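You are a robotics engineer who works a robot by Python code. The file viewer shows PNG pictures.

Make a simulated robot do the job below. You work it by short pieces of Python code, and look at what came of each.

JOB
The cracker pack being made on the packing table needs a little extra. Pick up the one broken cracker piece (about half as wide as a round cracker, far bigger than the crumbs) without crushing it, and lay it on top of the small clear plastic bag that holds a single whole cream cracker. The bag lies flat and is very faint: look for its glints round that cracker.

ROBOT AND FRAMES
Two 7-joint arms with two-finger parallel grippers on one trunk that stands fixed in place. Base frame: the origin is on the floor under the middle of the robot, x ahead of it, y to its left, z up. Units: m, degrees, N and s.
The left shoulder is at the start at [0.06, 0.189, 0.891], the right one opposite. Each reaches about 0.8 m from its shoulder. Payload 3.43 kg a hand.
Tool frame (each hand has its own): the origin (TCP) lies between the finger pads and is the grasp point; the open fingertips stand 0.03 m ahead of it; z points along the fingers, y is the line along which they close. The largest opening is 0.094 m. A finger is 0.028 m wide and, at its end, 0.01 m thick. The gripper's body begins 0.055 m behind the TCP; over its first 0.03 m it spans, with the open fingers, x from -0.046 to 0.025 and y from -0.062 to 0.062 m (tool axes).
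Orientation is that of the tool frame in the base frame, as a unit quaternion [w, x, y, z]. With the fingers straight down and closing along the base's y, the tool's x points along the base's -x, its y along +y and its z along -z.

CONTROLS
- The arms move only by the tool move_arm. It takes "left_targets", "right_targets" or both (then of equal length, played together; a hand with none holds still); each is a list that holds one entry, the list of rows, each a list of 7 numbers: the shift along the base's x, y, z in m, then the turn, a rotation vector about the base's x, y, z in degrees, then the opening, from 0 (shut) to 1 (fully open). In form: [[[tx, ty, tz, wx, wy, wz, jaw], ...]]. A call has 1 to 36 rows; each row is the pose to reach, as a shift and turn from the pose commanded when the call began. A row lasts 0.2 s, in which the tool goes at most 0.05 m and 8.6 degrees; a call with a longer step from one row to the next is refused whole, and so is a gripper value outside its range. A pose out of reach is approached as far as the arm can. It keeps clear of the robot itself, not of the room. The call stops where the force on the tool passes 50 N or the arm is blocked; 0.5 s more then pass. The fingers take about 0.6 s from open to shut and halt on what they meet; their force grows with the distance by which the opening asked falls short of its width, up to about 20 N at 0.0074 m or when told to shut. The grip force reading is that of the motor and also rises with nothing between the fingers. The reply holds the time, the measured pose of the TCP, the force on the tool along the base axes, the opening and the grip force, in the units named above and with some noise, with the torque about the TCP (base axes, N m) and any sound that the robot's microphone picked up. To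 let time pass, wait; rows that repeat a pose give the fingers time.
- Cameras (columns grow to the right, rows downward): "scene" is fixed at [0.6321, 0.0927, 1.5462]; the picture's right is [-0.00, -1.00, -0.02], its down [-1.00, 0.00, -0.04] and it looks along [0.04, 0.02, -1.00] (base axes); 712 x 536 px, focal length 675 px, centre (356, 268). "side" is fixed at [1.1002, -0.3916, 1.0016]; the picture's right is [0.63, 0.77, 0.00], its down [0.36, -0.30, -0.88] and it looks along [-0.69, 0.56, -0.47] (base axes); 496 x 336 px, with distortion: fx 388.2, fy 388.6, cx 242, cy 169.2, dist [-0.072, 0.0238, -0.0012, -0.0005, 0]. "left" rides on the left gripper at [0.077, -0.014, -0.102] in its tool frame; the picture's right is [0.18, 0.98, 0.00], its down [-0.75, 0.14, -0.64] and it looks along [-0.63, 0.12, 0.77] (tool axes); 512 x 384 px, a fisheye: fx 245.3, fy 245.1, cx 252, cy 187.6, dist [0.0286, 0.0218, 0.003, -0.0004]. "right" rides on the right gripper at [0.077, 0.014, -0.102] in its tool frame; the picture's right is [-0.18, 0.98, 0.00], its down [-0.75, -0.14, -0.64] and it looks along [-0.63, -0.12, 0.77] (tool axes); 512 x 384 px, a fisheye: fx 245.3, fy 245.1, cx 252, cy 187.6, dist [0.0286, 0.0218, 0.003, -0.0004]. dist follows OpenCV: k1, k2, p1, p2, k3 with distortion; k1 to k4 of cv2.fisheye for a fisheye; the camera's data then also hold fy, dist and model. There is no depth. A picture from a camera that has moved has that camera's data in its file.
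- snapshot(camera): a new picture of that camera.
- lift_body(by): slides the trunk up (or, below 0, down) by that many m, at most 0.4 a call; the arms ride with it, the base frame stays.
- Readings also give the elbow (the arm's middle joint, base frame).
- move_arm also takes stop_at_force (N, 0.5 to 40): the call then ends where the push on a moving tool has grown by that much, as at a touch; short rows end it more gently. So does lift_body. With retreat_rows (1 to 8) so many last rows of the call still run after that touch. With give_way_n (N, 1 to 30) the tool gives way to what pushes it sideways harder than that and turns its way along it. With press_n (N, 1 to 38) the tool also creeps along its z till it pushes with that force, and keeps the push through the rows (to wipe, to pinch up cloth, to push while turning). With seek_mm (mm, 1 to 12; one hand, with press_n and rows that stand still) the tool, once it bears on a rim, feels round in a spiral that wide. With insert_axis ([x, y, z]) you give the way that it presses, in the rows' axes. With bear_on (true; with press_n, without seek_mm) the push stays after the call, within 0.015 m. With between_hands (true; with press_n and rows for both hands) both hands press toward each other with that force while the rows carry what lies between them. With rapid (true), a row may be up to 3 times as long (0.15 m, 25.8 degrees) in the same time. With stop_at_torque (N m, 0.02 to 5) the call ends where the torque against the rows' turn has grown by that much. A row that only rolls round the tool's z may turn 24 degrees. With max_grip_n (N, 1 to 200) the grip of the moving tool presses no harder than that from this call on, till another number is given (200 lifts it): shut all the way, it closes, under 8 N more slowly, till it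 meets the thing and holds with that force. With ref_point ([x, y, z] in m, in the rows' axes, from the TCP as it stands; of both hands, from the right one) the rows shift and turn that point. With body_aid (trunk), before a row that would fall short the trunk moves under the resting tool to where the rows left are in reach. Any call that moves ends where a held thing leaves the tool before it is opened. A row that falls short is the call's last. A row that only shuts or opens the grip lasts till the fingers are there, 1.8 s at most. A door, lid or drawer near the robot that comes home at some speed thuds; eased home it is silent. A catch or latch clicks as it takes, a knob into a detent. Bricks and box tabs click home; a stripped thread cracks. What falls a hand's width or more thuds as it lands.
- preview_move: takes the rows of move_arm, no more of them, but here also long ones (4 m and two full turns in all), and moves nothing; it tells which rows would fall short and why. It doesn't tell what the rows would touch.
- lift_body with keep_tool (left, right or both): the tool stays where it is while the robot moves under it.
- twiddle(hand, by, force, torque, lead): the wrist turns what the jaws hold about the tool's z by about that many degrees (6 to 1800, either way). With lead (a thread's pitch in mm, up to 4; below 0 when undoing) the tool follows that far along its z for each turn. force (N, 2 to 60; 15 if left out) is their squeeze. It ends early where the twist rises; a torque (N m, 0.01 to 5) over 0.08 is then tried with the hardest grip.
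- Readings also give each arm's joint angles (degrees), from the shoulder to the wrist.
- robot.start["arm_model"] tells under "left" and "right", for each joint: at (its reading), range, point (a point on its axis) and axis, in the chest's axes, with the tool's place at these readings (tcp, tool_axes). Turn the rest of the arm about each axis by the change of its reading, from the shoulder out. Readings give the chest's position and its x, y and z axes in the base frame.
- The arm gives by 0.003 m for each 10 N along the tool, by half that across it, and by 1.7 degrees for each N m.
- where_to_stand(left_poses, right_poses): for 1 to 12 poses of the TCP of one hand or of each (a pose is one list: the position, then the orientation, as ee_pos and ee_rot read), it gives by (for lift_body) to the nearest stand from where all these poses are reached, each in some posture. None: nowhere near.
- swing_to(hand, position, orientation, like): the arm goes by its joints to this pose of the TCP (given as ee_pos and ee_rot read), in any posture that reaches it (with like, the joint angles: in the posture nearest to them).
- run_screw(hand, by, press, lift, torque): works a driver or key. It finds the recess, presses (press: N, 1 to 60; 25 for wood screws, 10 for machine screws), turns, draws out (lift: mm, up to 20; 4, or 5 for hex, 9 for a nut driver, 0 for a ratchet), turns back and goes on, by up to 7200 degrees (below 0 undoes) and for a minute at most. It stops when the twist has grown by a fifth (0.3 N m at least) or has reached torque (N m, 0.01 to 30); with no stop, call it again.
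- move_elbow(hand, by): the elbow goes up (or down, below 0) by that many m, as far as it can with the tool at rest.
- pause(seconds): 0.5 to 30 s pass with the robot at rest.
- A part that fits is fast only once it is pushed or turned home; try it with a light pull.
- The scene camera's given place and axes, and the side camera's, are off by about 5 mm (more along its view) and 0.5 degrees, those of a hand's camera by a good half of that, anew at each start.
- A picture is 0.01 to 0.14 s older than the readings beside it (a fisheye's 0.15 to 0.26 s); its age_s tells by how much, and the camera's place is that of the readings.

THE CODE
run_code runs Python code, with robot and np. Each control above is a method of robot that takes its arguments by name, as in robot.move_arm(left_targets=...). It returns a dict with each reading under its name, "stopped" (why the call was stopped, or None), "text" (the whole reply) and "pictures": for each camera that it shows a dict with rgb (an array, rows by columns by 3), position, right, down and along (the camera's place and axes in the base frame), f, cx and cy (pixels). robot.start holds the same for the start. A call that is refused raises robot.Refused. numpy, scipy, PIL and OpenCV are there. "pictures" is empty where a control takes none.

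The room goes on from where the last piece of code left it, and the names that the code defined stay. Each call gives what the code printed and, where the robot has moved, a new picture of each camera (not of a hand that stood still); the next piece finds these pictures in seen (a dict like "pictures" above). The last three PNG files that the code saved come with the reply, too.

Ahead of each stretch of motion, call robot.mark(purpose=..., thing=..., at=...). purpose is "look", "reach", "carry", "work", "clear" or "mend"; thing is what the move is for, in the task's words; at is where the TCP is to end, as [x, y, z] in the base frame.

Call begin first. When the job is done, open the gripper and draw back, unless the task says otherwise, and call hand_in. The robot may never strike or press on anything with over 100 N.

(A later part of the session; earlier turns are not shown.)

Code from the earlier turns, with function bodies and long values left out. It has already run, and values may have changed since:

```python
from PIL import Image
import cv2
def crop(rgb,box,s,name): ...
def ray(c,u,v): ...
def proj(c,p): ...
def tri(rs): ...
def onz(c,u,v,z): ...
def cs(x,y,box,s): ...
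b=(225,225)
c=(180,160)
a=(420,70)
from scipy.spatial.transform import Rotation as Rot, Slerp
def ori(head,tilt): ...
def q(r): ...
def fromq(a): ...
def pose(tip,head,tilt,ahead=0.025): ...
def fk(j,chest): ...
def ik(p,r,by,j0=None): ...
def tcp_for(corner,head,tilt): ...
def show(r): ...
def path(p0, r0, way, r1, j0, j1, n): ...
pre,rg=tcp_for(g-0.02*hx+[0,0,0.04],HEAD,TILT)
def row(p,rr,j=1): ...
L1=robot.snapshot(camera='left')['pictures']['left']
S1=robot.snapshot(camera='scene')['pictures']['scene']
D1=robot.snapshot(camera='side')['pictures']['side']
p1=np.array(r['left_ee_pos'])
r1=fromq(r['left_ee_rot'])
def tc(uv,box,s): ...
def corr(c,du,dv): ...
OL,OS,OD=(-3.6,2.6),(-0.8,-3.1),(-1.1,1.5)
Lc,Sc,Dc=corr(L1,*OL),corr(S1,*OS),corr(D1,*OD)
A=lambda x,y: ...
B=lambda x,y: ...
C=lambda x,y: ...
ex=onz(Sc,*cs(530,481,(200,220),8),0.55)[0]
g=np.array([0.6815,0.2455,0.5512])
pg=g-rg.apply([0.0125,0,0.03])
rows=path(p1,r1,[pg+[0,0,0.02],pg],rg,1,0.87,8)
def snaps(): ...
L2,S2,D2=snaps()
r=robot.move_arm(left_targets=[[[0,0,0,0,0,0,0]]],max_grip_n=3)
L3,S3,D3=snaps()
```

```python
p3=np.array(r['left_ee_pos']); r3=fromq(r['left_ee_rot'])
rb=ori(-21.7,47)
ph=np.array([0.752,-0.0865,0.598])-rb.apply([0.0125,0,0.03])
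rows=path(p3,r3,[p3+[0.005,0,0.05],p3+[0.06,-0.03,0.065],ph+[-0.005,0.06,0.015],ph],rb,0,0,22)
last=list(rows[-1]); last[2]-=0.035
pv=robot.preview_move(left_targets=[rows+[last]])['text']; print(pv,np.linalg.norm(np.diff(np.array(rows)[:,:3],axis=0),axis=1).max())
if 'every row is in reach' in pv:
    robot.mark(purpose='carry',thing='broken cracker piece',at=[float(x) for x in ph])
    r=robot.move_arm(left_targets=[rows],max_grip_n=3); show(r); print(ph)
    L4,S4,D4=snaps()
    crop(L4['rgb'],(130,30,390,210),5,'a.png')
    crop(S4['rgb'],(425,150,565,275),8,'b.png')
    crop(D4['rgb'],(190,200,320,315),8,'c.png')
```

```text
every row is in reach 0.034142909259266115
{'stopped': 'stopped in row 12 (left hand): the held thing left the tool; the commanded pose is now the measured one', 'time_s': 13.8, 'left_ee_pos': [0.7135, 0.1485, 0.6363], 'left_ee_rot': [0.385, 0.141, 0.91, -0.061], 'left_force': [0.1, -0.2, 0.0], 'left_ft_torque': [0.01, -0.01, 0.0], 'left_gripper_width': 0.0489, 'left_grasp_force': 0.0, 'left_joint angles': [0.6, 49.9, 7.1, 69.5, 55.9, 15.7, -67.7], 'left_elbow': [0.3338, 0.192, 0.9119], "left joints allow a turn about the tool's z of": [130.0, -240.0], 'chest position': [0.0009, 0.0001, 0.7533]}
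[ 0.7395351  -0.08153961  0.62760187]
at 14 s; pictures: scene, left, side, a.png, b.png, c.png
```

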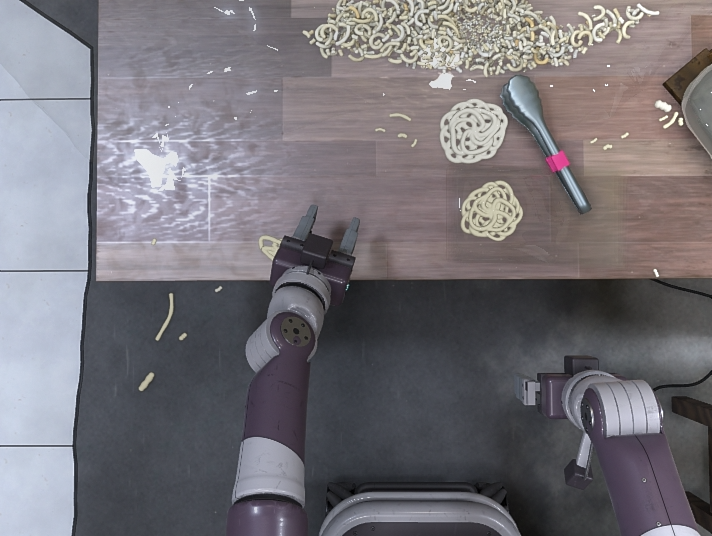

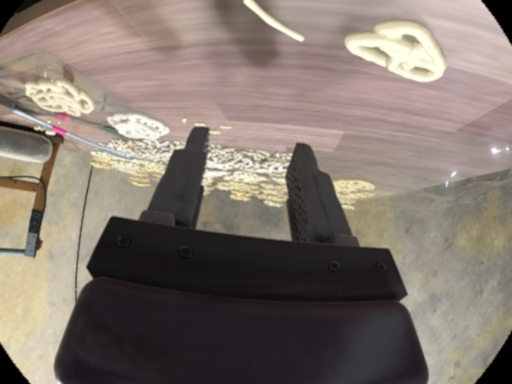

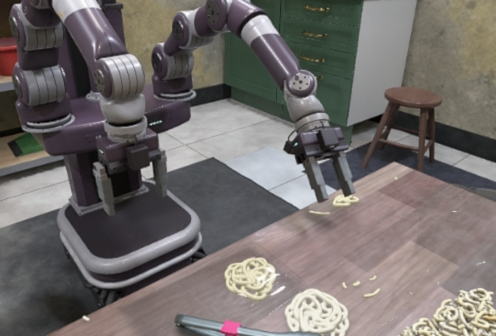

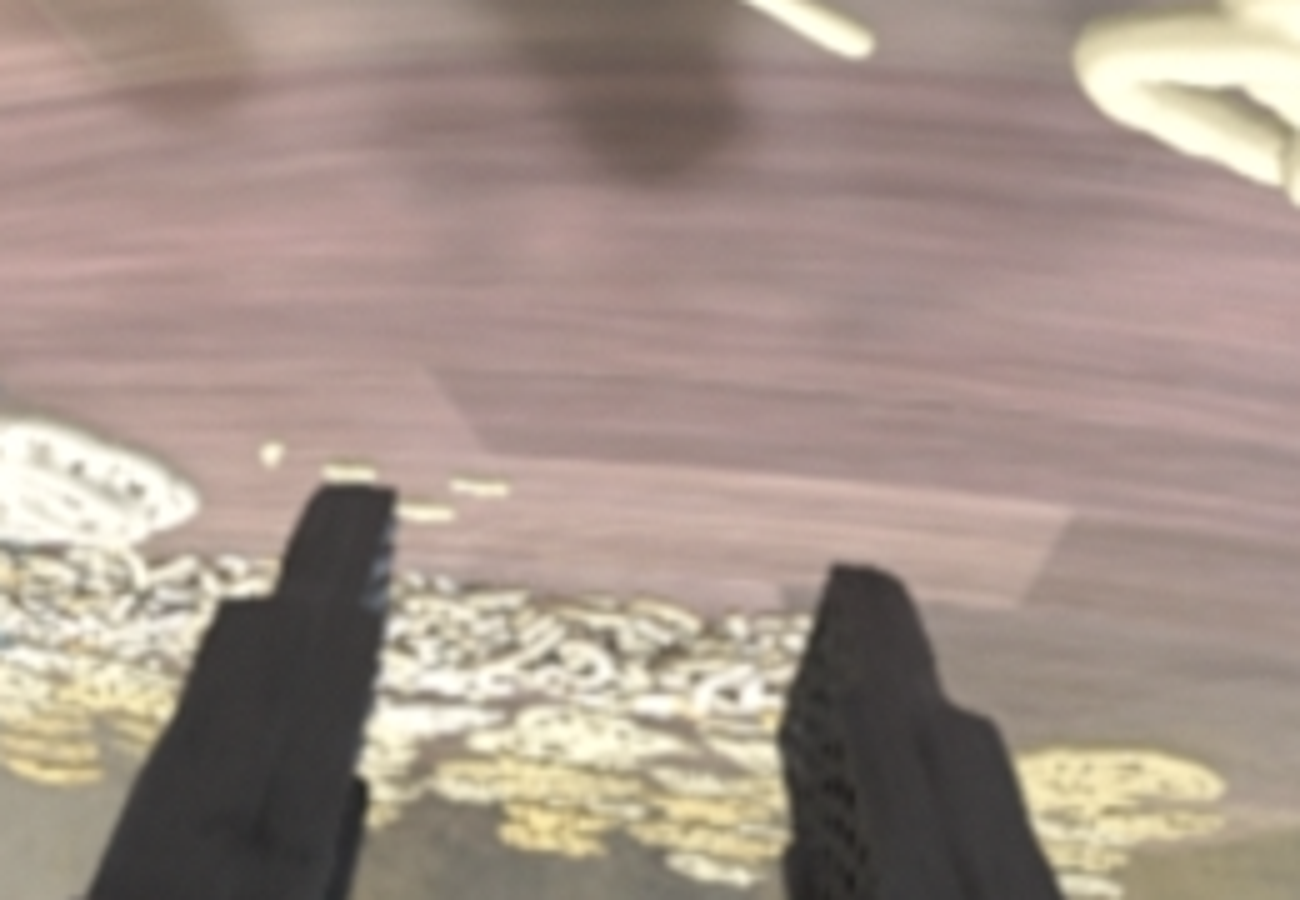

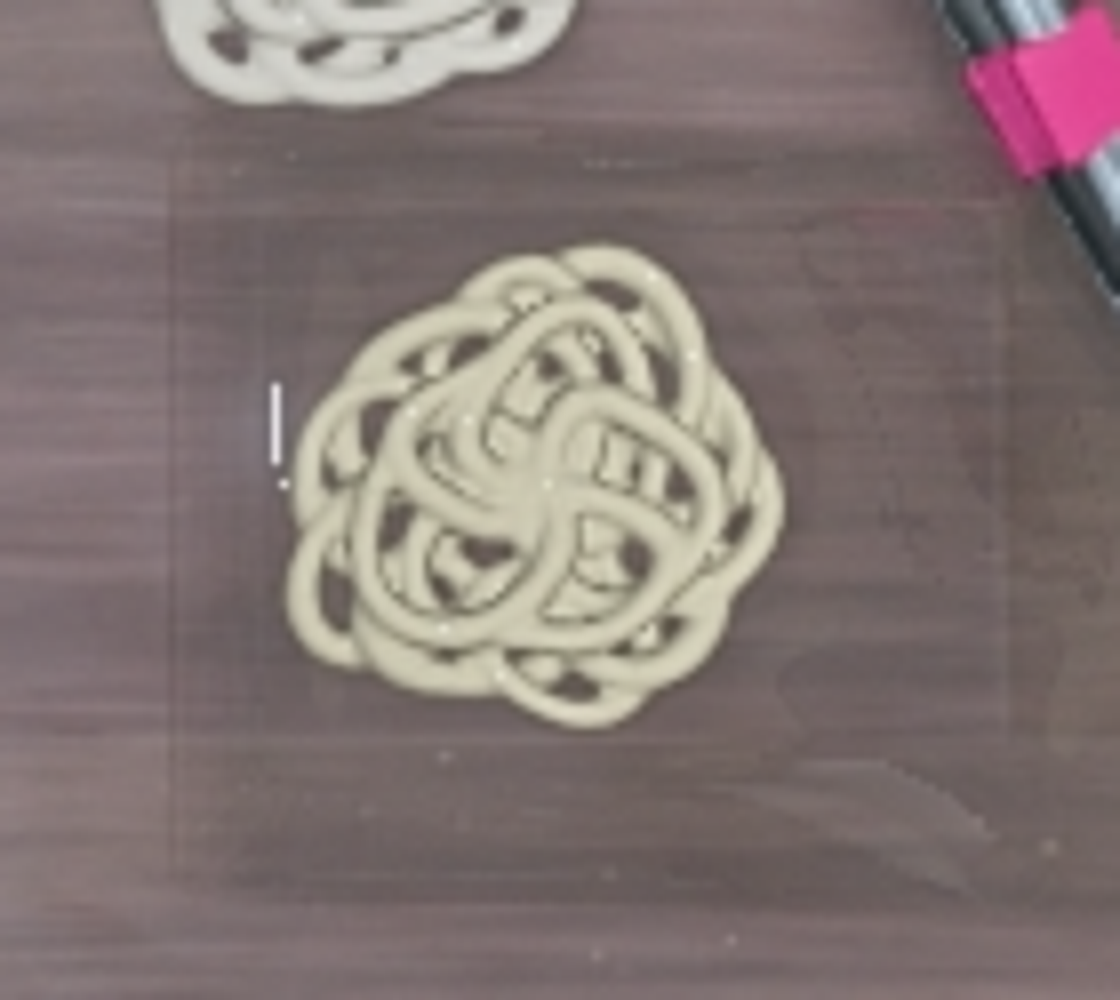

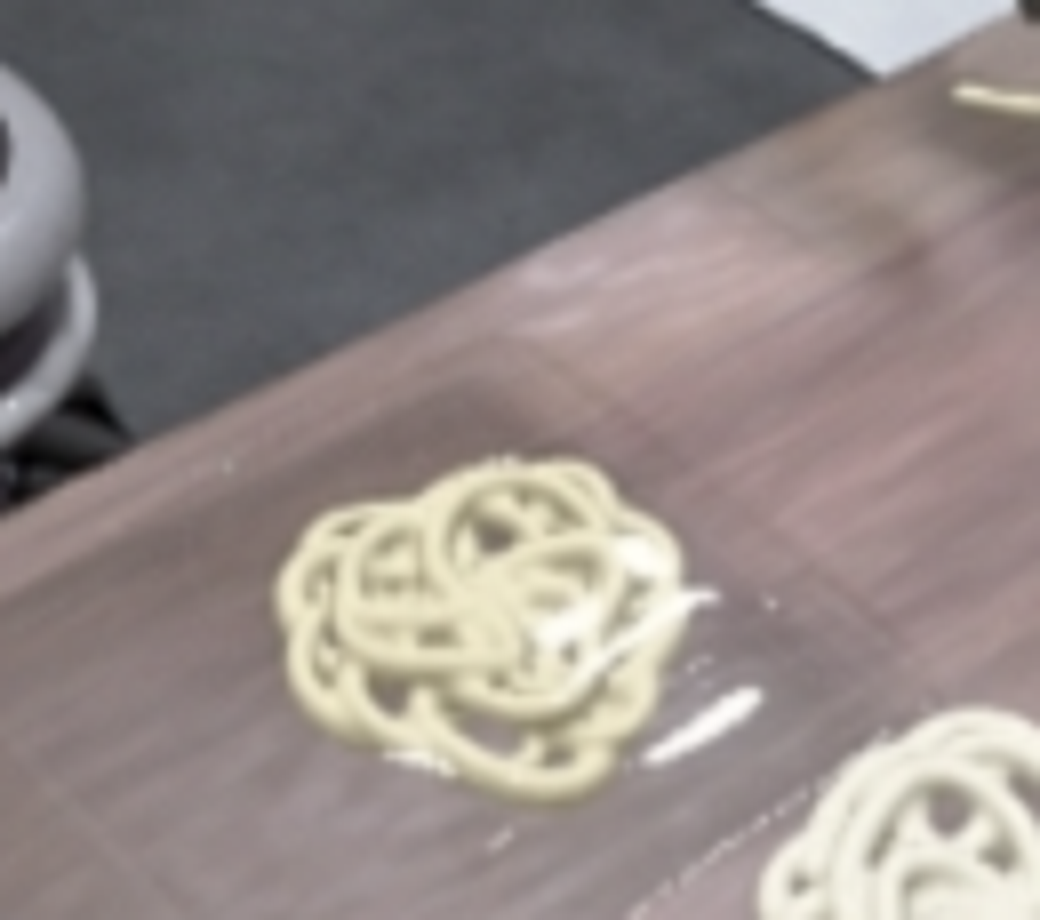

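```python
def rectify(cam,x0,x1,y0,y1,z,res=0.00015):
    xs=np.arange(x1,x0,-res); ys=np.arange(y1,y0,-res)
    X,Y=np.meshgrid(xs,ys,indexing='ij'); Pw=np.stack([X,Y,np.full_like(X,z)],-1).reshape(-1,3)-cam['position']
    Q=np.stack([Pw@cam['right'],Pw@cam['down'],Pw@cam['along']],-1)
    xy=Q[:,:2]/Q[:,2:]; rr=np.linalg.norm(xy,axis=1,keepdims=True)
    if cam.get('model')=='fisheye':
        k=cam['dist']; t=np.arctan(rr); xy=xy/rr*t*(1+k[0]*t**2+k[1]*t**4+k[2]*t**6+k[3]*t**8)
    elif 'dist' in cam:
        k=cam['dist']; xy=xy*(1+k[0]*rr**2+k[1]*rr**4)
    u=(xy[:,0]*cam['f']+cam['cx']).reshape(X.shape); v=(xy[:,1]*cam.get('fy',cam['f'])+cam['cy']).reshape(X.shape)
    return cv2.remap(np.asarray(cam['rgb']).astype(np.uint8),u.astype(np.float32),v.astype(np.float32),cv2.INTER_CUBIC)
L4c,S4c,D4c=corr(L4,*OL),corr(S4,*OS),corr(D4,*OD)
top=np.hstack([rectify(cm,0.66,0.74,0.175,0.275,0.558,0.0002) for cm in (L4c,S4c,D4c)])
bot=np.hstack([rectify(cm,0.636,0.716,0.197,0.297,0.558,0.0002) for cm in (Lc,Sc,Dc)])
w=min(top.shape[1],bot.shape[1])
Image.fromarray(np.vstack([top[:,:w],bot[:,:w]])).save('a.png')
crop(L4['rgb'],(330,5,460,100),9,'b.png')
crop(D4['rgb'],(320,180,370,215),16,'c.png')
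print(r['text'])
```

```text
time_s: 13.8
left_ee_pos: [0.7135, 0.1485, 0.6363]
left_ee_rot: [0.385, 0.141, 0.91, -0.061]
left_force: [0.1, -0.2, 0.0]
left_ft_torque: [0.01, -0.01, 0.0]
left_gripper_width: 0.0489
left_grasp_force: 0.0
left_joint angles: [0.6, 49.9, 7.1, 69.5, 55.9, 15.7, -67.7]
left_elbow: [0.3338, 0.192, 0.9119]
right_ee_pos: [0.5066, -0.1585, 0.6434]
right_ee_rot: [-0.001, -0.001, 1.0, 0.0]
right_force: [0.5, -1.0, 0.2]
right_ft_torque: [-0.01, 0.03, -0.01]
right_gripper_width: 0.0943
right_grasp_force: 0.0
right_joint angles: [-3.9, 29.3, 13.8, 84.1, 0.0, 52.8, 3.9]
right_elbow: [0.2693, -0.1741, 0.9835]
left joints allow a turn about the tool's z of: [130.0, -240.0]
trunk travel left (down, up): [-0.324, 0.666]
chest position: [0.0009, 0.0001, 0.7533]
chest axes: [[1.0, 0.0, -0.0012], [0.0, 1.0, 0.0], [0.0012, 0.0, 1.0]]
stopped in row 12 (left hand): the held thing left the tool; the commanded pose is now the measured one
at 14 s; pictures: a.png, b.png, c.png
```

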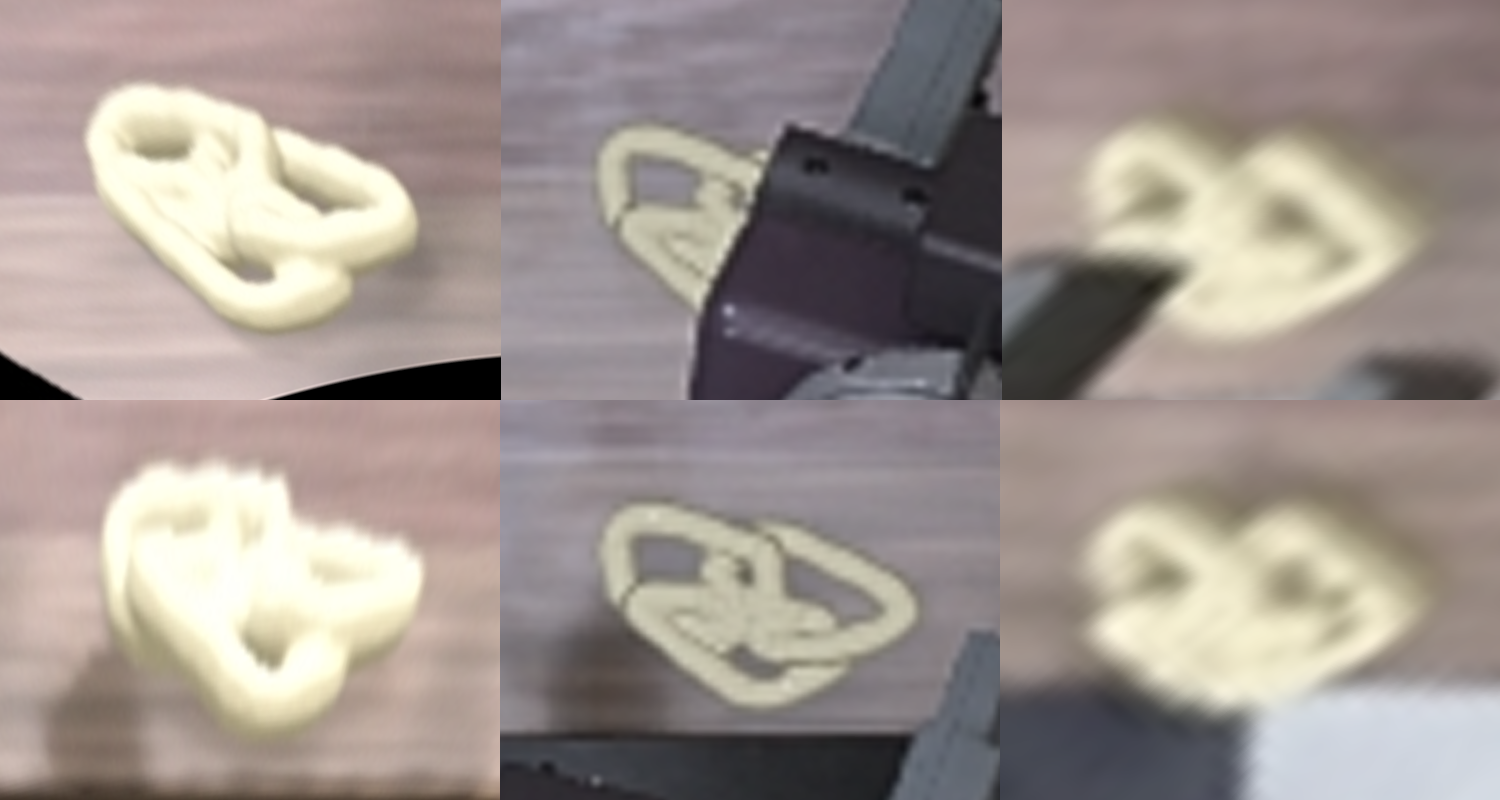

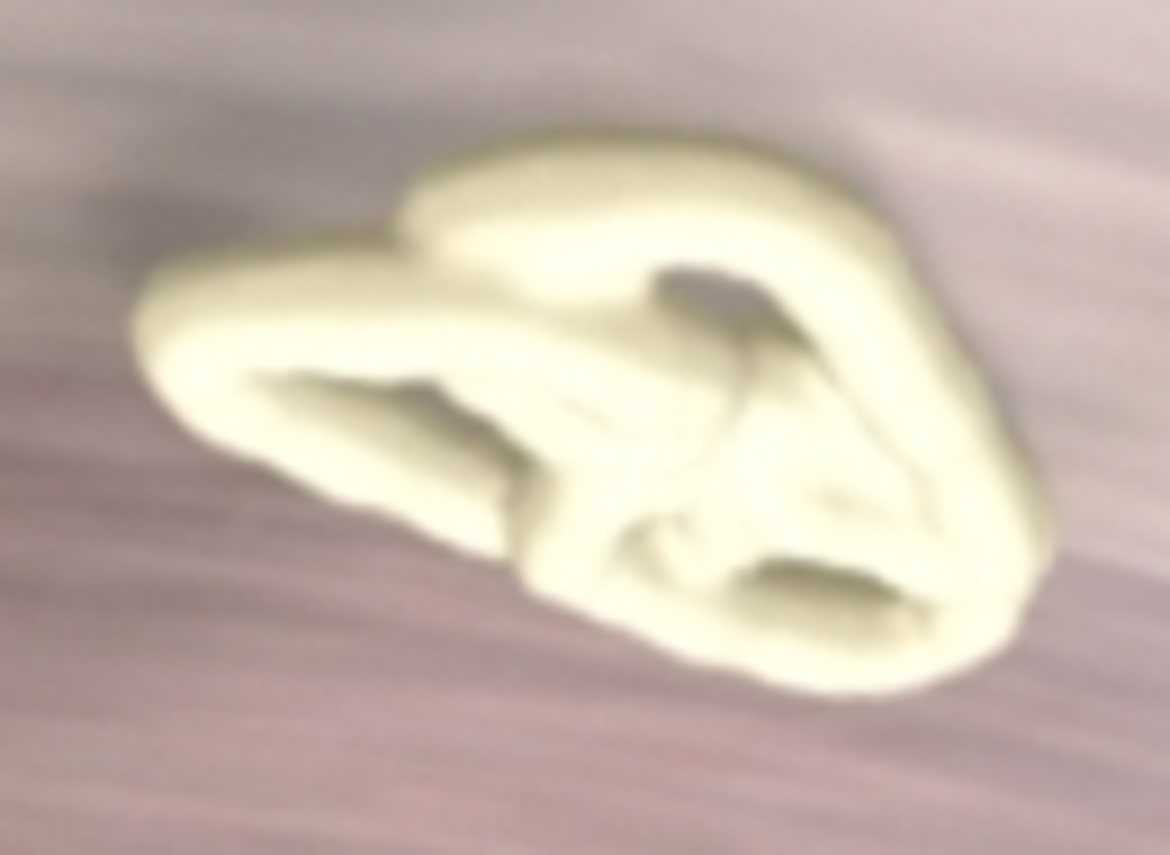

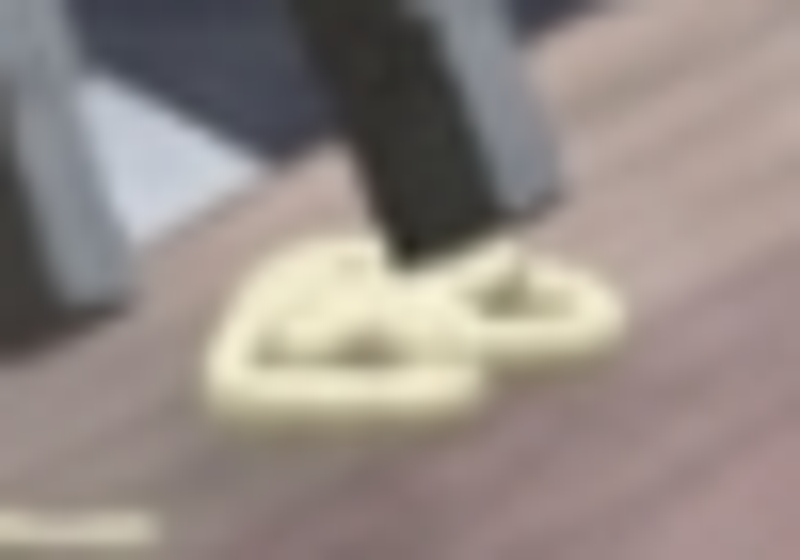

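```python
res=0.0002
def mask(img,thr=6):
    f=img.astype(float); return (f[...,1]-f[...,2])
m0=mask(rectify(Sc,0.636,0.716,0.197,0.297,0.558,res)); m1=mask(rectify(S4c,0.66,0.74,0.175,0.275,0.558,res))
def topx(x,y,x1,y1): return (x1-x)/res,(y1-y)/res
from scipy.ndimage import map_coordinates
from scipy.optimize import minimize
g0=rectify(Sc,0.636,0.716,0.197,0.297,0.558,res)[...,1].astype(float); g1=rectify(S4c,0.66,0.74,0.175,0.275,0.558,res)[...,1].astype(float)
mm=((g0>165)&(m0>6)).astype(np.uint8)
cn=max(cv2.findContours(mm,cv2.RETR_EXTERNAL,cv2.CHAIN_APPROX_NONE)[0],key=cv2.contourArea)[:,0]
out0=np.c_[0.716-cn[:,1]*res,0.297-cn[:,0]*res]; M=cv2.moments(cn); c0=np.array([0.716-M['m01']/M['m00']*res,0.297-M['m10']/M['m00']*res]); print(c0)
I,J=np.mgrid[105:320,80:280]; ok=J<(260-(I-150)*0.45)
Wp=np.c_[0.74-I[ok]*res,0.275-J[ok]*res]; vals=g1[I[ok],J[ok]]
def R2(a): a=np.radians(a); return np.array([[np.cos(a),-np.sin(a)],[np.sin(a),np.cos(a)]])
def cost(v):
    o=(Wp-c0-v[:2]/1000)@R2(v[2])+c0
    return -np.corrcoef(map_coordinates(g0,topx(o[:,0],o[:,1],0.716,0.297),order=1),vals)[0,1]
s=minimize(cost,[18.5,-21,-6],method='Nelder-Mead'); print(s.x,s.fun)
c1=c0+s.x[:2]/1000; out1=(out0-c0)@R2(s.x[2]).T+c1; print(c1)
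from PIL import ImageDraw
im=Image.new('RGB',(1500,800),'white'); d=ImageDraw.Draw(im)
for k,h in enumerate((45,52,57,63,70,77)):
    x=R2(h)[:,0]; y=R2(h)[:,1]; u=(out1-c1)@y; v=(out1-c1)@x
    print(h,'w',(u.max()-u.min()).round(4),'mid',((u.max()+u.min())/2).round(4),'contacts',[(v[sel].min().round(4),v[sel].max().round(4)) for sel in (u>u.max()-.0005,u<u.min()+.0005)])
    ox,oy=250+500*(k%3),200+400*(k//3)
    d.line([(ox+a*6500,oy-b_*6500) for a,b_ in zip(v,u)],fill='black'); d.line([(ox,oy-150),(ox,oy+150)],fill='red'); d.text((ox-200,oy-180),str(h),fill='blue')
im.save('a.png')
p4=np.array(r['left_ee_pos']); r4=fromq(r['left_ee_rot'])
def row(p,rr,j=0.7): return [float(x) for x in list(p-p4)+list((rr*r4.inv()).as_rotvec(degrees=True))+[j]]
def tcp(cn,rr): return np.array(cn)-rr.apply([0.0125,0,0.03])
for h in (52,60,72):
  for t in (30,36,42):
    rr=ori(h,t); pp=tcp([c1[0],c1[1],0.5515],rr)
    print(h,t,ik(pp,rr,-0.14,r['left_joint angles']),robot.preview_move(left_targets=[[row(pp+[0,0,0.035],rr),row(pp,rr)]])['text'][:200])
for t in (36,38,40,42,44):
  for cb in ([0.7494,-0.0857],[0.74,-0.082]):
    rr=ori(-21.7,t); pp=tcp(cb+[0.575],rr)
    print(t,cb,ik(pp,rr,-0.14,[-20,70,0,40,0,20,0]),robot.preview_move(left_targets=[[row(pp+[0,0,0.025],rr),row(pp,rr)]])['text'][:200])
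```

```text
[0.67533776 0.24774375]
[ 18.90533865 -20.56327191  -1.88040018] -0.7580808703072226
[0.6942431  0.22718048]
45 w 0.0422 mid -0.0029 contacts [(np.float64(0.0021), np.float64(0.0155)), (np.float64(-0.0216), np.float64(-0.0165))]
52 w 0.0389 mid -0.002 contacts [(np.float64(-0.0099), np.float64(0.007)), (np.float64(-0.0237), np.float64(-0.0185))]
57 w 0.0377 mid -0.0008 contacts [(np.float64(-0.0091), np.float64(-0.001)), (np.float64(-0.0245), np.float64(-0.0119))]
63 w 0.0365 mid 0.0004 contacts [(np.float64(-0.0078), np.float64(-0.003)), (np.float64(-0.02), np.float64(-0.0017))]
70 w 0.0365 mid 0.001 contacts [(np.float64(-0.0067), np.float64(-0.0021)), (np.float64(-0.0086), np.float64(-0.0014))]
77 w 0.0362 mid 0.0015 contacts [(np.float64(-0.0072), np.float64(-0.0003)), (np.float64(-0.0082), np.float64(-0.0015))]
52 30 (array([  -4.5,   70.6,   -5.1,   48.2,  148.6,  -53.1, -107.2]), np.float64(0.0)) every row is in reach
52 36 (array([ -6.4,  67.6,  -3.2,  54.4, 138.3, -48.7, -96.8]), np.float64(0.0)) every row is in reach
52 42 (array([ -8.1,  65.8,  -1.3,  58.6, 127.2, -46.8, -85.6]), np.float64(0.0)) every row is in reach
60 30 (array([  -5.3,   76.6,   -7.4,   38.8,  149.1,  -62.2, -102.4]), np.float64(0.0)) left hand would fall short: row 1, 2 (row 1: joint 6 at its end (1 is at the shoulder); short by 0.007 m and 7.0 degrees; another posture of the arm reaches the last pose; with body_aid the robot look
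60 36 (array([ -7.2,  73.4,  -5.4,  45.2, 140.4, -58.1, -93.8]), np.float64(0.0)) left hand would fall short: row 1, 2 (row 1: joint 6 at its end (1 is at the shoulder); short by 0.004 m and 4.0 degrees; another posture of the arm reaches the last pose; with body_aid the robot look
60 42 (array([ -9.1,  71.8,  -3.7,  49.3, 131.4, -56.3, -85.1]), np.float64(0.0)) left hand would fall short: row 1, 2 (row 1: joint 6 at its end (1 is at the shoulder); short by 0.003 m and 3.0 degrees; another posture of the arm reaches the last pose; with body_aid the robot look
72 30 (array([ -5.9,  89.1, -12.3,  19.6, 150. , -77.6, -97.3]), np.float64(7.1)) left hand would fall short: row 1, 2 (row 1: joint 6 at its end (1 is at the shoulder); short by 0.016 m and 18.0 degrees; no clear posture reaches the last pose from here; it does with the tool turne
72 36 (array([ -7.9,  90.3, -12.3,  19.6, 143.7, -77.5, -93.7]), np.float64(4.3)) left hand would fall short: row 1, 2 (row 1: joint 6 at its end (1 is at the shoulder); short by 0.013 m and 16.0 degrees; no clear posture reaches the last pose from here; it does with the tool turne
72 42 (array([ -9.8,  91.6, -12.3,  19.6, 137.4, -77.7, -90.1]), np.float64(2.2)) left hand would fall short: row 1, 2 (row 1: joint 6 at its end (1 is at the shoulder); short by 0.014 m and 16.0 degrees; no clear posture reaches the last pose from here; it does with the tool turne
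36 [0.7494, -0.0857] (array([-21.7,  88.3, -12.3,  19.6,   0.1,  46.8,  -0. ]), np.float64(15.3)) left hand would fall short: row 1, 2 (row 1: the arm is stretched; short by 0.03 m and 1.0 degrees; no clear posture reaches the last pose from here; it does with the tool turned by [-11.0, -28.0, 0.0
36 [0.74, -0.082] (array([-21.7,  88.2, -12.3,  19.6,   0.1,  47.8,  -0. ]), np.float64(7.6)) left hand would fall short: row 1, 2 (row 1: the arm is stretched; short by 0.012 m and 1.0 degrees; no clear posture reaches the last pose from here; it does with the tool turned by [-11.0, -28.0, 0.
38 [0.7494, -0.0857] (array([-21.7,  88.7, -12.3,  19.6,   0.1,  45. ,  -0. ]), np.float64(10.1)) left hand would fall short: row 1, 2 (row 1: the arm is stretched; short by 0.02 m and 1.0 degrees; no clear posture reaches the last pose from here; it does with the tool turned by [-11.0, -28.0, 0.0
38 [0.74, -0.082] (array([-21.7,  88.5, -12.3,  19.6,   0.1,  46. ,  -0. ]), np.float64(2.3)) every row is in reach
40 [0.7494, -0.0857] (array([-21.7,  89. , -12.3,  19.6,   0.1,  43.2,  -0. ]), np.float64(5.0)) left hand would fall short: row 1, 2 (row 1: the arm is stretched; short by 0.007 m and 0.0 degrees; no clear posture reaches the last pose from here; it does with the tool turned by [-11.0, -28.0, 0.
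40 [0.74, -0.082] (array([-21.7,  80.3,  -6.6,  29. ,   0.1,  37.3,  -0.1]), np.float64(0.0)) every row is in reach
42 [0.7494, -0.0857] (array([-21.7,  87.2, -10.8,  21.8,   0.1,  39.8,  -0.1]), np.float64(0.0)) every row is in reach
42 [0.74, -0.082] (array([-21.7,  75.2,  -2.9,  35.3,   0.1,  30.4,  -0.1]), np.float64(0.0)) every row is in reach
44 [0.7494, -0.0857] (array([-21.7,  78.5,  -4.4,  31.8,   0.1,  30.2,  -0.1]), np.float64(0.0)) every row is in reach
44 [0.74, -0.082] (array([-21.7,  71.9,  -0.3,  39.5,   0.1,  24.9,  -0.1]), np.float64(0.0)) every row is in reach
at 16 s; pictures: scene, left, side, a.png
```

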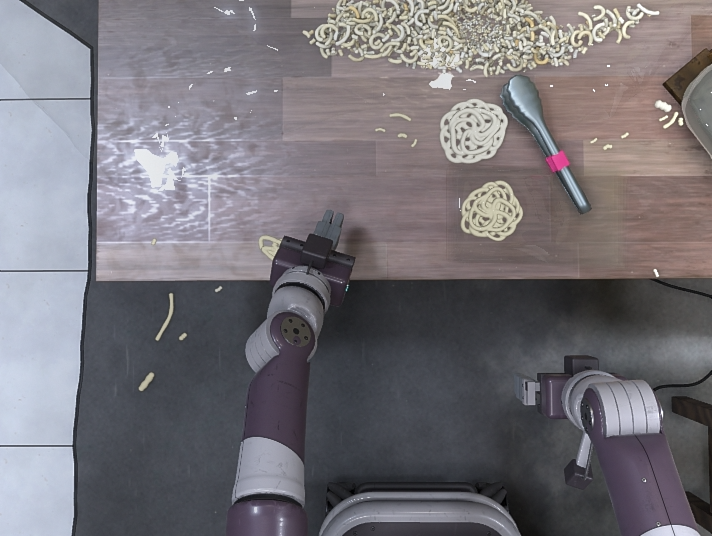

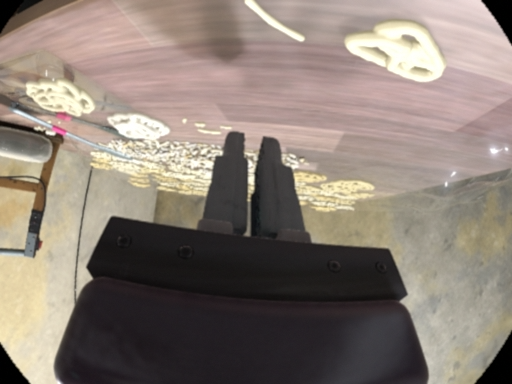

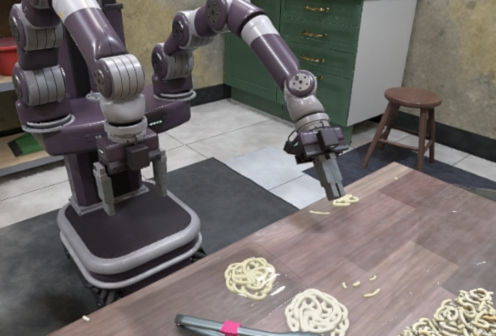

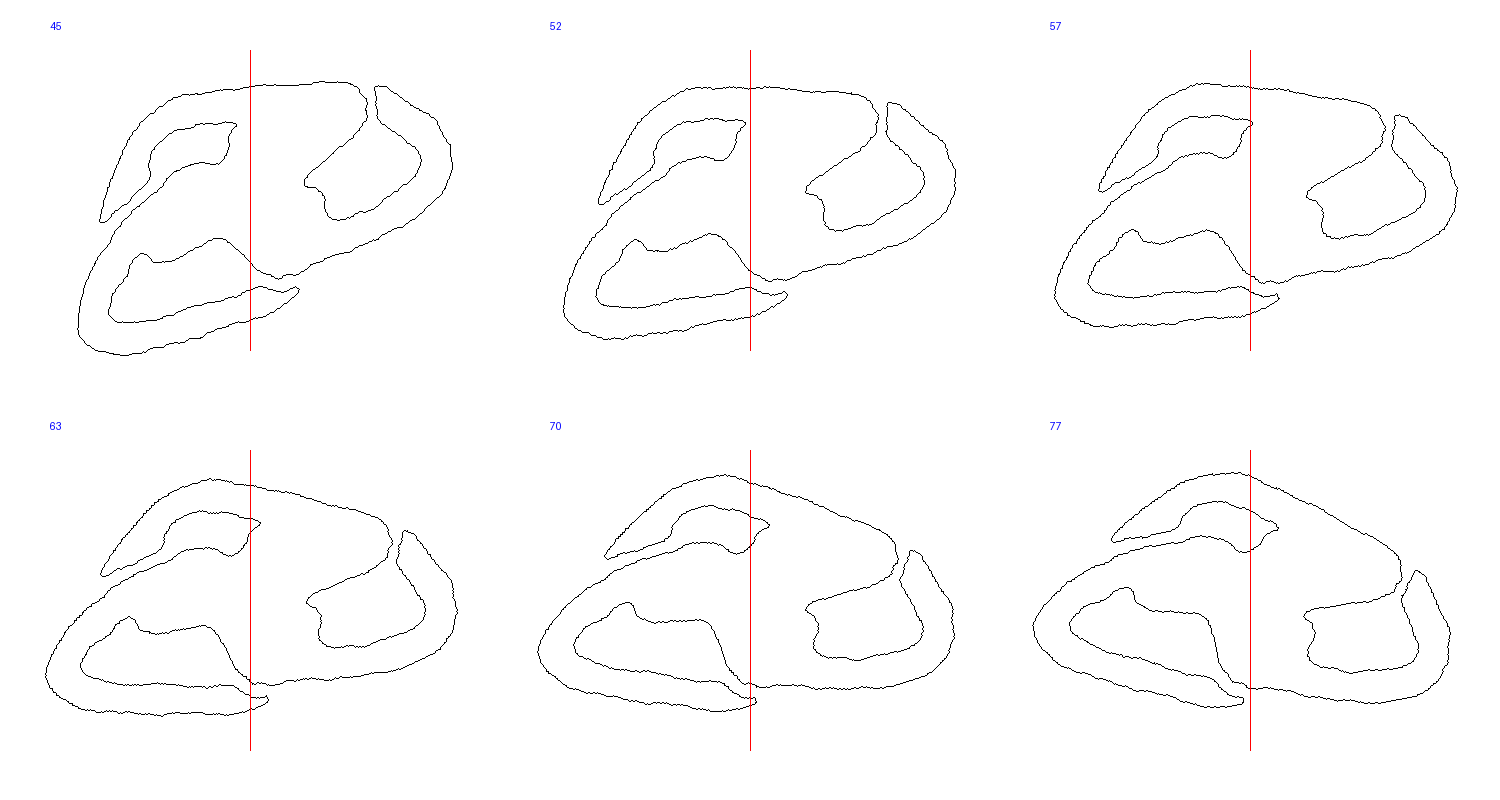

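```python
for z in (0.552,0.554,0.556,0.558):
    for uv in ((575,270),(620,292)):
        pw=onz(Sc,*cs(*uv,(200,220),8),z); print(z,uv,tc(proj(Dc,pw),(280,120),10))
def ori3(h,t,roll): return Rot.from_rotvec(np.r_[R2(h)[:,0],0]*roll,degrees=True)*ori(h,t)
for h in (54,56,58):
    rr=ori3(h,41,1.5); cc=c1+R2(h)@[-0.005,0.0005]; pp=tcp([*cc,0.5515],rr)
    rb=ori3(-20,45,1.5); pb=tcp([0.746,-0.0845,0.573],rb)
    print(h,ik(pp,rr,-0.14,[-8,65,0,55,-50,50,95]),robot.preview_move(left_targets=[[row(pp+[0,0,0.025],rr),row(pp,rr),row(pp+[0,0,0.03],rr),row(pb+[0,0,0.025],rb),row(pb,rb)]])['text'][:300])
```

```text
0.552 (575, 270) [650. 798.]
0.552 (620, 292) [611. 804.]
0.554 (575, 270) [650. 791.]
0.554 (620, 292) [611. 796.]
0.556 (575, 270) [650. 783.]
0.556 (620, 292) [611. 788.]
0.558 (575, 270) [650. 776.]
0.558 (620, 292) [611. 781.]
54 (array([ -8.8,  66.9,  -0.3,  53.9, -49.4,  51.2,  91.6]), np.float64(0.0)) every row is in reach
56 (array([ -9. ,  73.7, -12.3,  58.4, -48.9,  53. ,  92.5]), np.float64(0.3)) every row is in reach
58 (array([ -9. ,  73.5, -12.3,  59.2, -49.2,  53. ,  94.5]), np.float64(3.7)) left hand would fall short: row 3 (row 3: joint 6 at its end (1 is at the shoulder); short by 0.03 m and 0.0 degrees; another posture of the arm reaches the last pose; with body_aid the robot looks for a place from which the rows are in reach)
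at 16 s; pictures: scene, side
```

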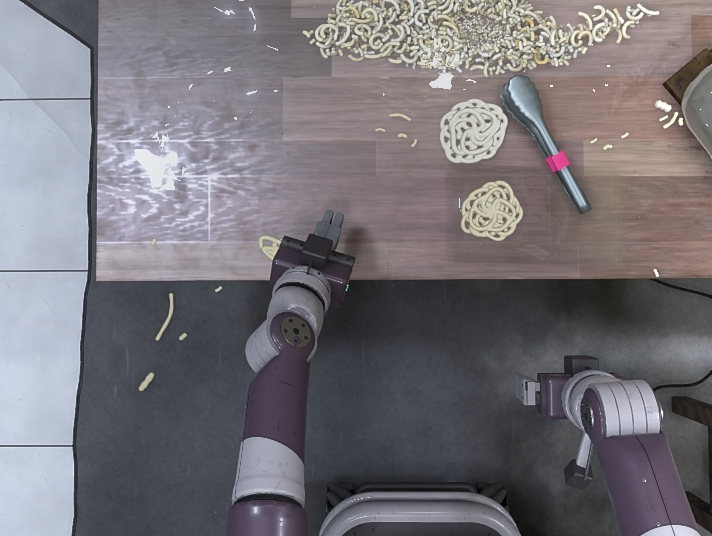

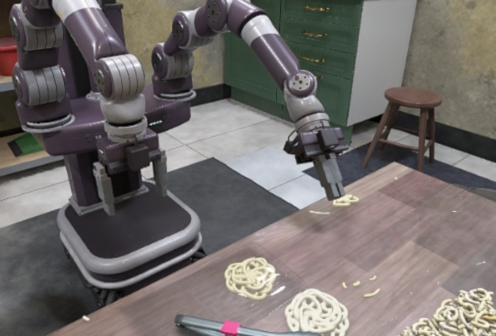

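```python
H=55; rg=ori3(H,41,1.5); cc=c1+R2(H)@[-0.005,0.0]
ph=tcp([*cc,0.574],rg)
rows=path(p4,r4,[ph+[0,-0.012,0.03],ph],rg,0.05,0.62,14)
pv=robot.preview_move(left_targets=[rows])['text']; print(pv)
if 'every row is in reach' in pv:
    robot.mark(purpose='mend',thing='broken cracker piece',at=[float(x) for x in ph])
    r=robot.move_arm(left_targets=[rows]); show(r); print(ph,q(rg))
    L5,S5,D5=snaps()
    crop(L5['rgb'],(140,40,380,220),5,'a.png')
    crop(S5['rgb'],(220,195,350,305),8,'b.png')
    crop(D5['rgb'],(280,130,390,230),10,'c.png')
```

```text
every row is in reach
{'stopped': None, 'time_s': 19.9, 'left_ee_pos': [0.6852, 0.2152, 0.6061], 'left_ee_rot': [0.304, -0.427, 0.833, 0.175], 'left_force': [0.0, -0.6, 0.0], 'left_ft_torque': [0.04, 0.01, -0.02], 'left_gripper_width': 0.0586, 'left_grasp_force': 0.0, 'left_joint angles': [-9.0, 66.7, -3.5, 54.8, -48.2, 53.9, 90.1], 'left_elbow': [0.3581, 0.1426, 0.8534], "left joints allow a turn about the tool's z of": [260.0, -80.0], 'chest position': [0.001, 0.0001, 0.7533]}
[0.68615861 0.21422705 0.60483146] [np.float64(0.30494978513016635), np.float64(-0.42840390811072876), np.float64(0.8328838884051698), np.float64(0.17256925711031043)]
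at 20 s; pictures: scene, left, side, a.png, b.png, c.png
```

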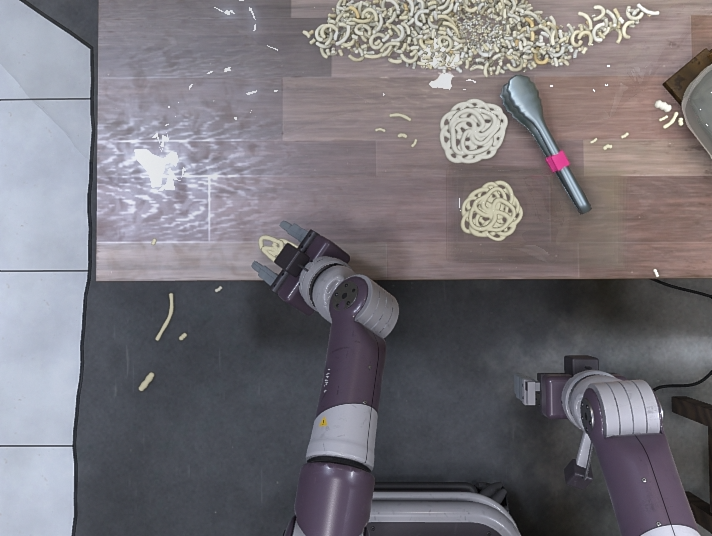

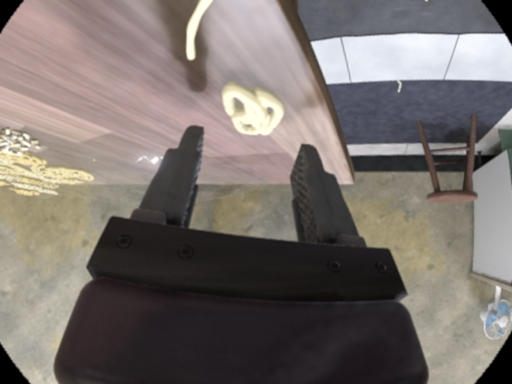

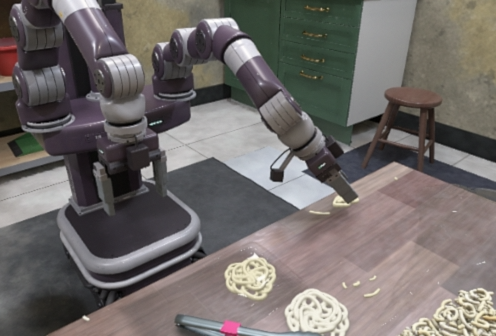

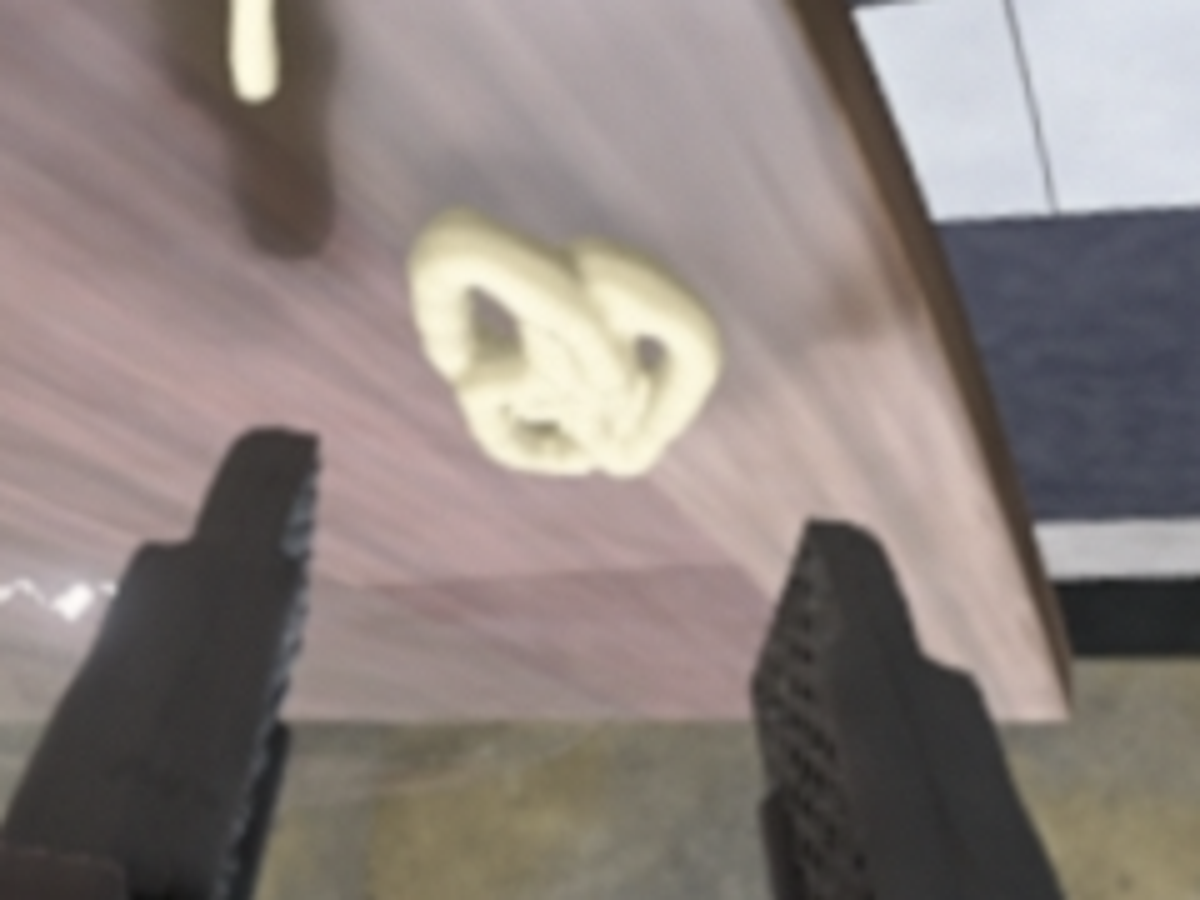

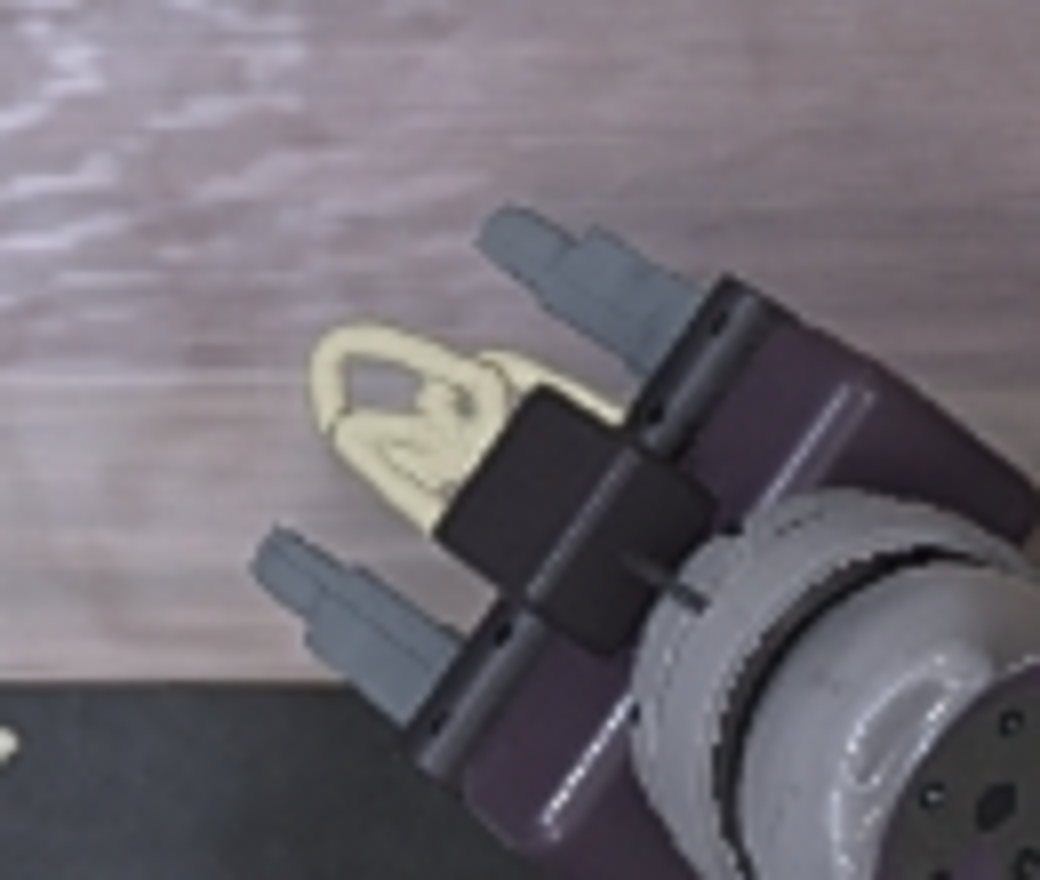

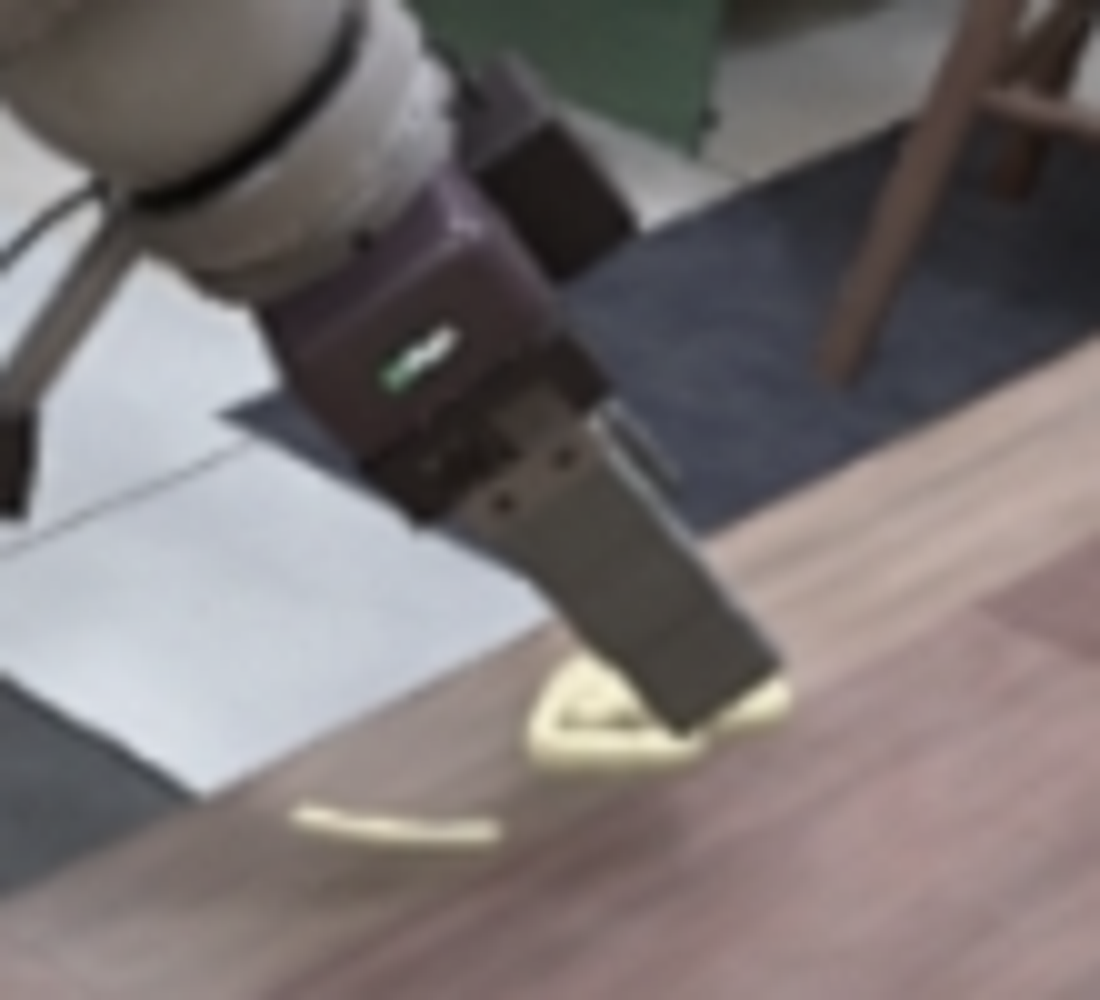

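```python
L5c,S5c=corr(L5,*OL),corr(S5,*OS)
ims=[]
for cm in (L5c,S5c,L4c):
    im=rectify(cm,0.65,0.74,0.18,0.275,0.557,0.0002).copy()
    pl=np.c_[(0.275-out1[:,1])/res,(0.74-out1[:,0])/res].astype(np.int32)
    cv2.polylines(im,[cv2.convexHull(pl)],True,(255,0,0),1)
    for sgn in (1,-1):
        e=np.array([cc+R2(H)@[v,sgn*0.02] for v in (-0.005,0.006)])
        cv2.polylines(im,[np.c_[(0.275-e[:,1])/res,(0.74-e[:,0])/res].astype(np.int32)],False,(0,0,255),2)
    ims.append(im)
Image.fromarray(np.hstack(ims)).save('a.png')
p5=np.array(r['left_ee_pos']); r5=fromq(r['left_ee_rot'])
for y in (0.03,-0.03): print(tc(proj(S5c,p5+r5.apply([-0.0125,y,0.03])),(220,195),8), tc(proj(L5c,p5+r5.apply([0.0125,y,0.03])),(140,40),5))
for x in (0.0125,-0.0125): print(tc(proj(Dc,p5+r5.apply([x,-0.04,0.03])),(280,130),10))
```

```text
[273. 521.] [812. 527.]
[469. 245.] [325. 445.]
[692. 736.]
[793. 665.]
at 20 s; pictures: a.png
```

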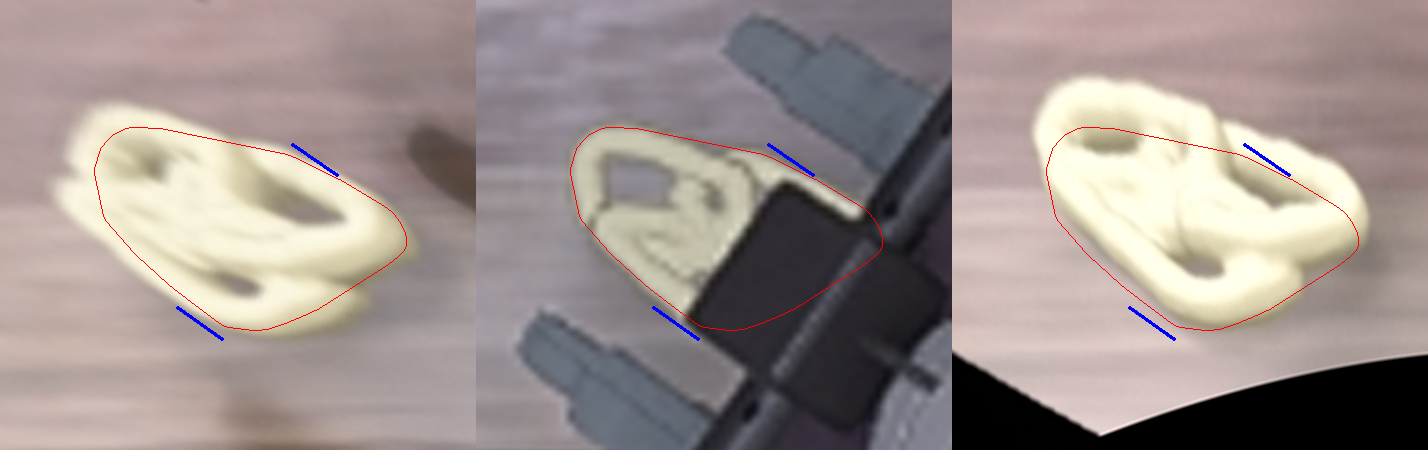

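```python
cc=c1+R2(H)@[-0.006,0.0003]
pg=tcp([*cc,0.5503],rg)
robot.mark(purpose='mend',thing='broken cracker piece',at=[float(x) for x in pg])
rows=path(p5,r5,[pg+[0,0,0.004],pg],rg,0.62,0.62,9)
r=robot.move_arm(left_targets=[rows],stop_at_force=3); show(r); print(pg)
print(np.array(r['left_ee_pos'])+fromq(r['left_ee_rot']).apply([0.0125,0,0.03]),cc)
L6,S6,D6=snaps()
crop(L6['rgb'],(170,80,340,200),7,'a.png')
crop(S6['rgb'],(220,195,350,305),8,'b.png')
crop(D6['rgb'],(300,160,380,225),12,'c.png')
```

```text
{'stopped': "stopped in row 9 (left hand): the force on the tool changed by as much as was asked; the commanded pose now lies on the row's line, as far along as the tool got", 'time_s': 22.3, 'left_ee_pos': [0.6851, 0.2121, 0.5824], 'left_ee_rot': [0.306, -0.43, 0.832, 0.171], 'left_force': [-0.2, 0.0, 0.4], 'left_ft_torque': [0.02, 0.01, 0.01], 'left_gripper_width': 0.0586, 'left_grasp_force': 0.1, 'left_joint angles': [-9.1, 68.0, -2.2, 54.7, -49.5, 51.8, 93.0], 'left_elbow': [0.3596, 0.1395, 0.8422], "left joints allow a turn about the tool's z of": [260.0, -80.0], 'chest position': [0.001, 0.0001, 0.7533]}
[0.68533929 0.21357997 0.58113146]
[0.6904271  0.22089526 0.55156957] [0.6905559  0.22243764]
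at 22 s; pictures: scene, left, side, a.png, b.png, c.png
```

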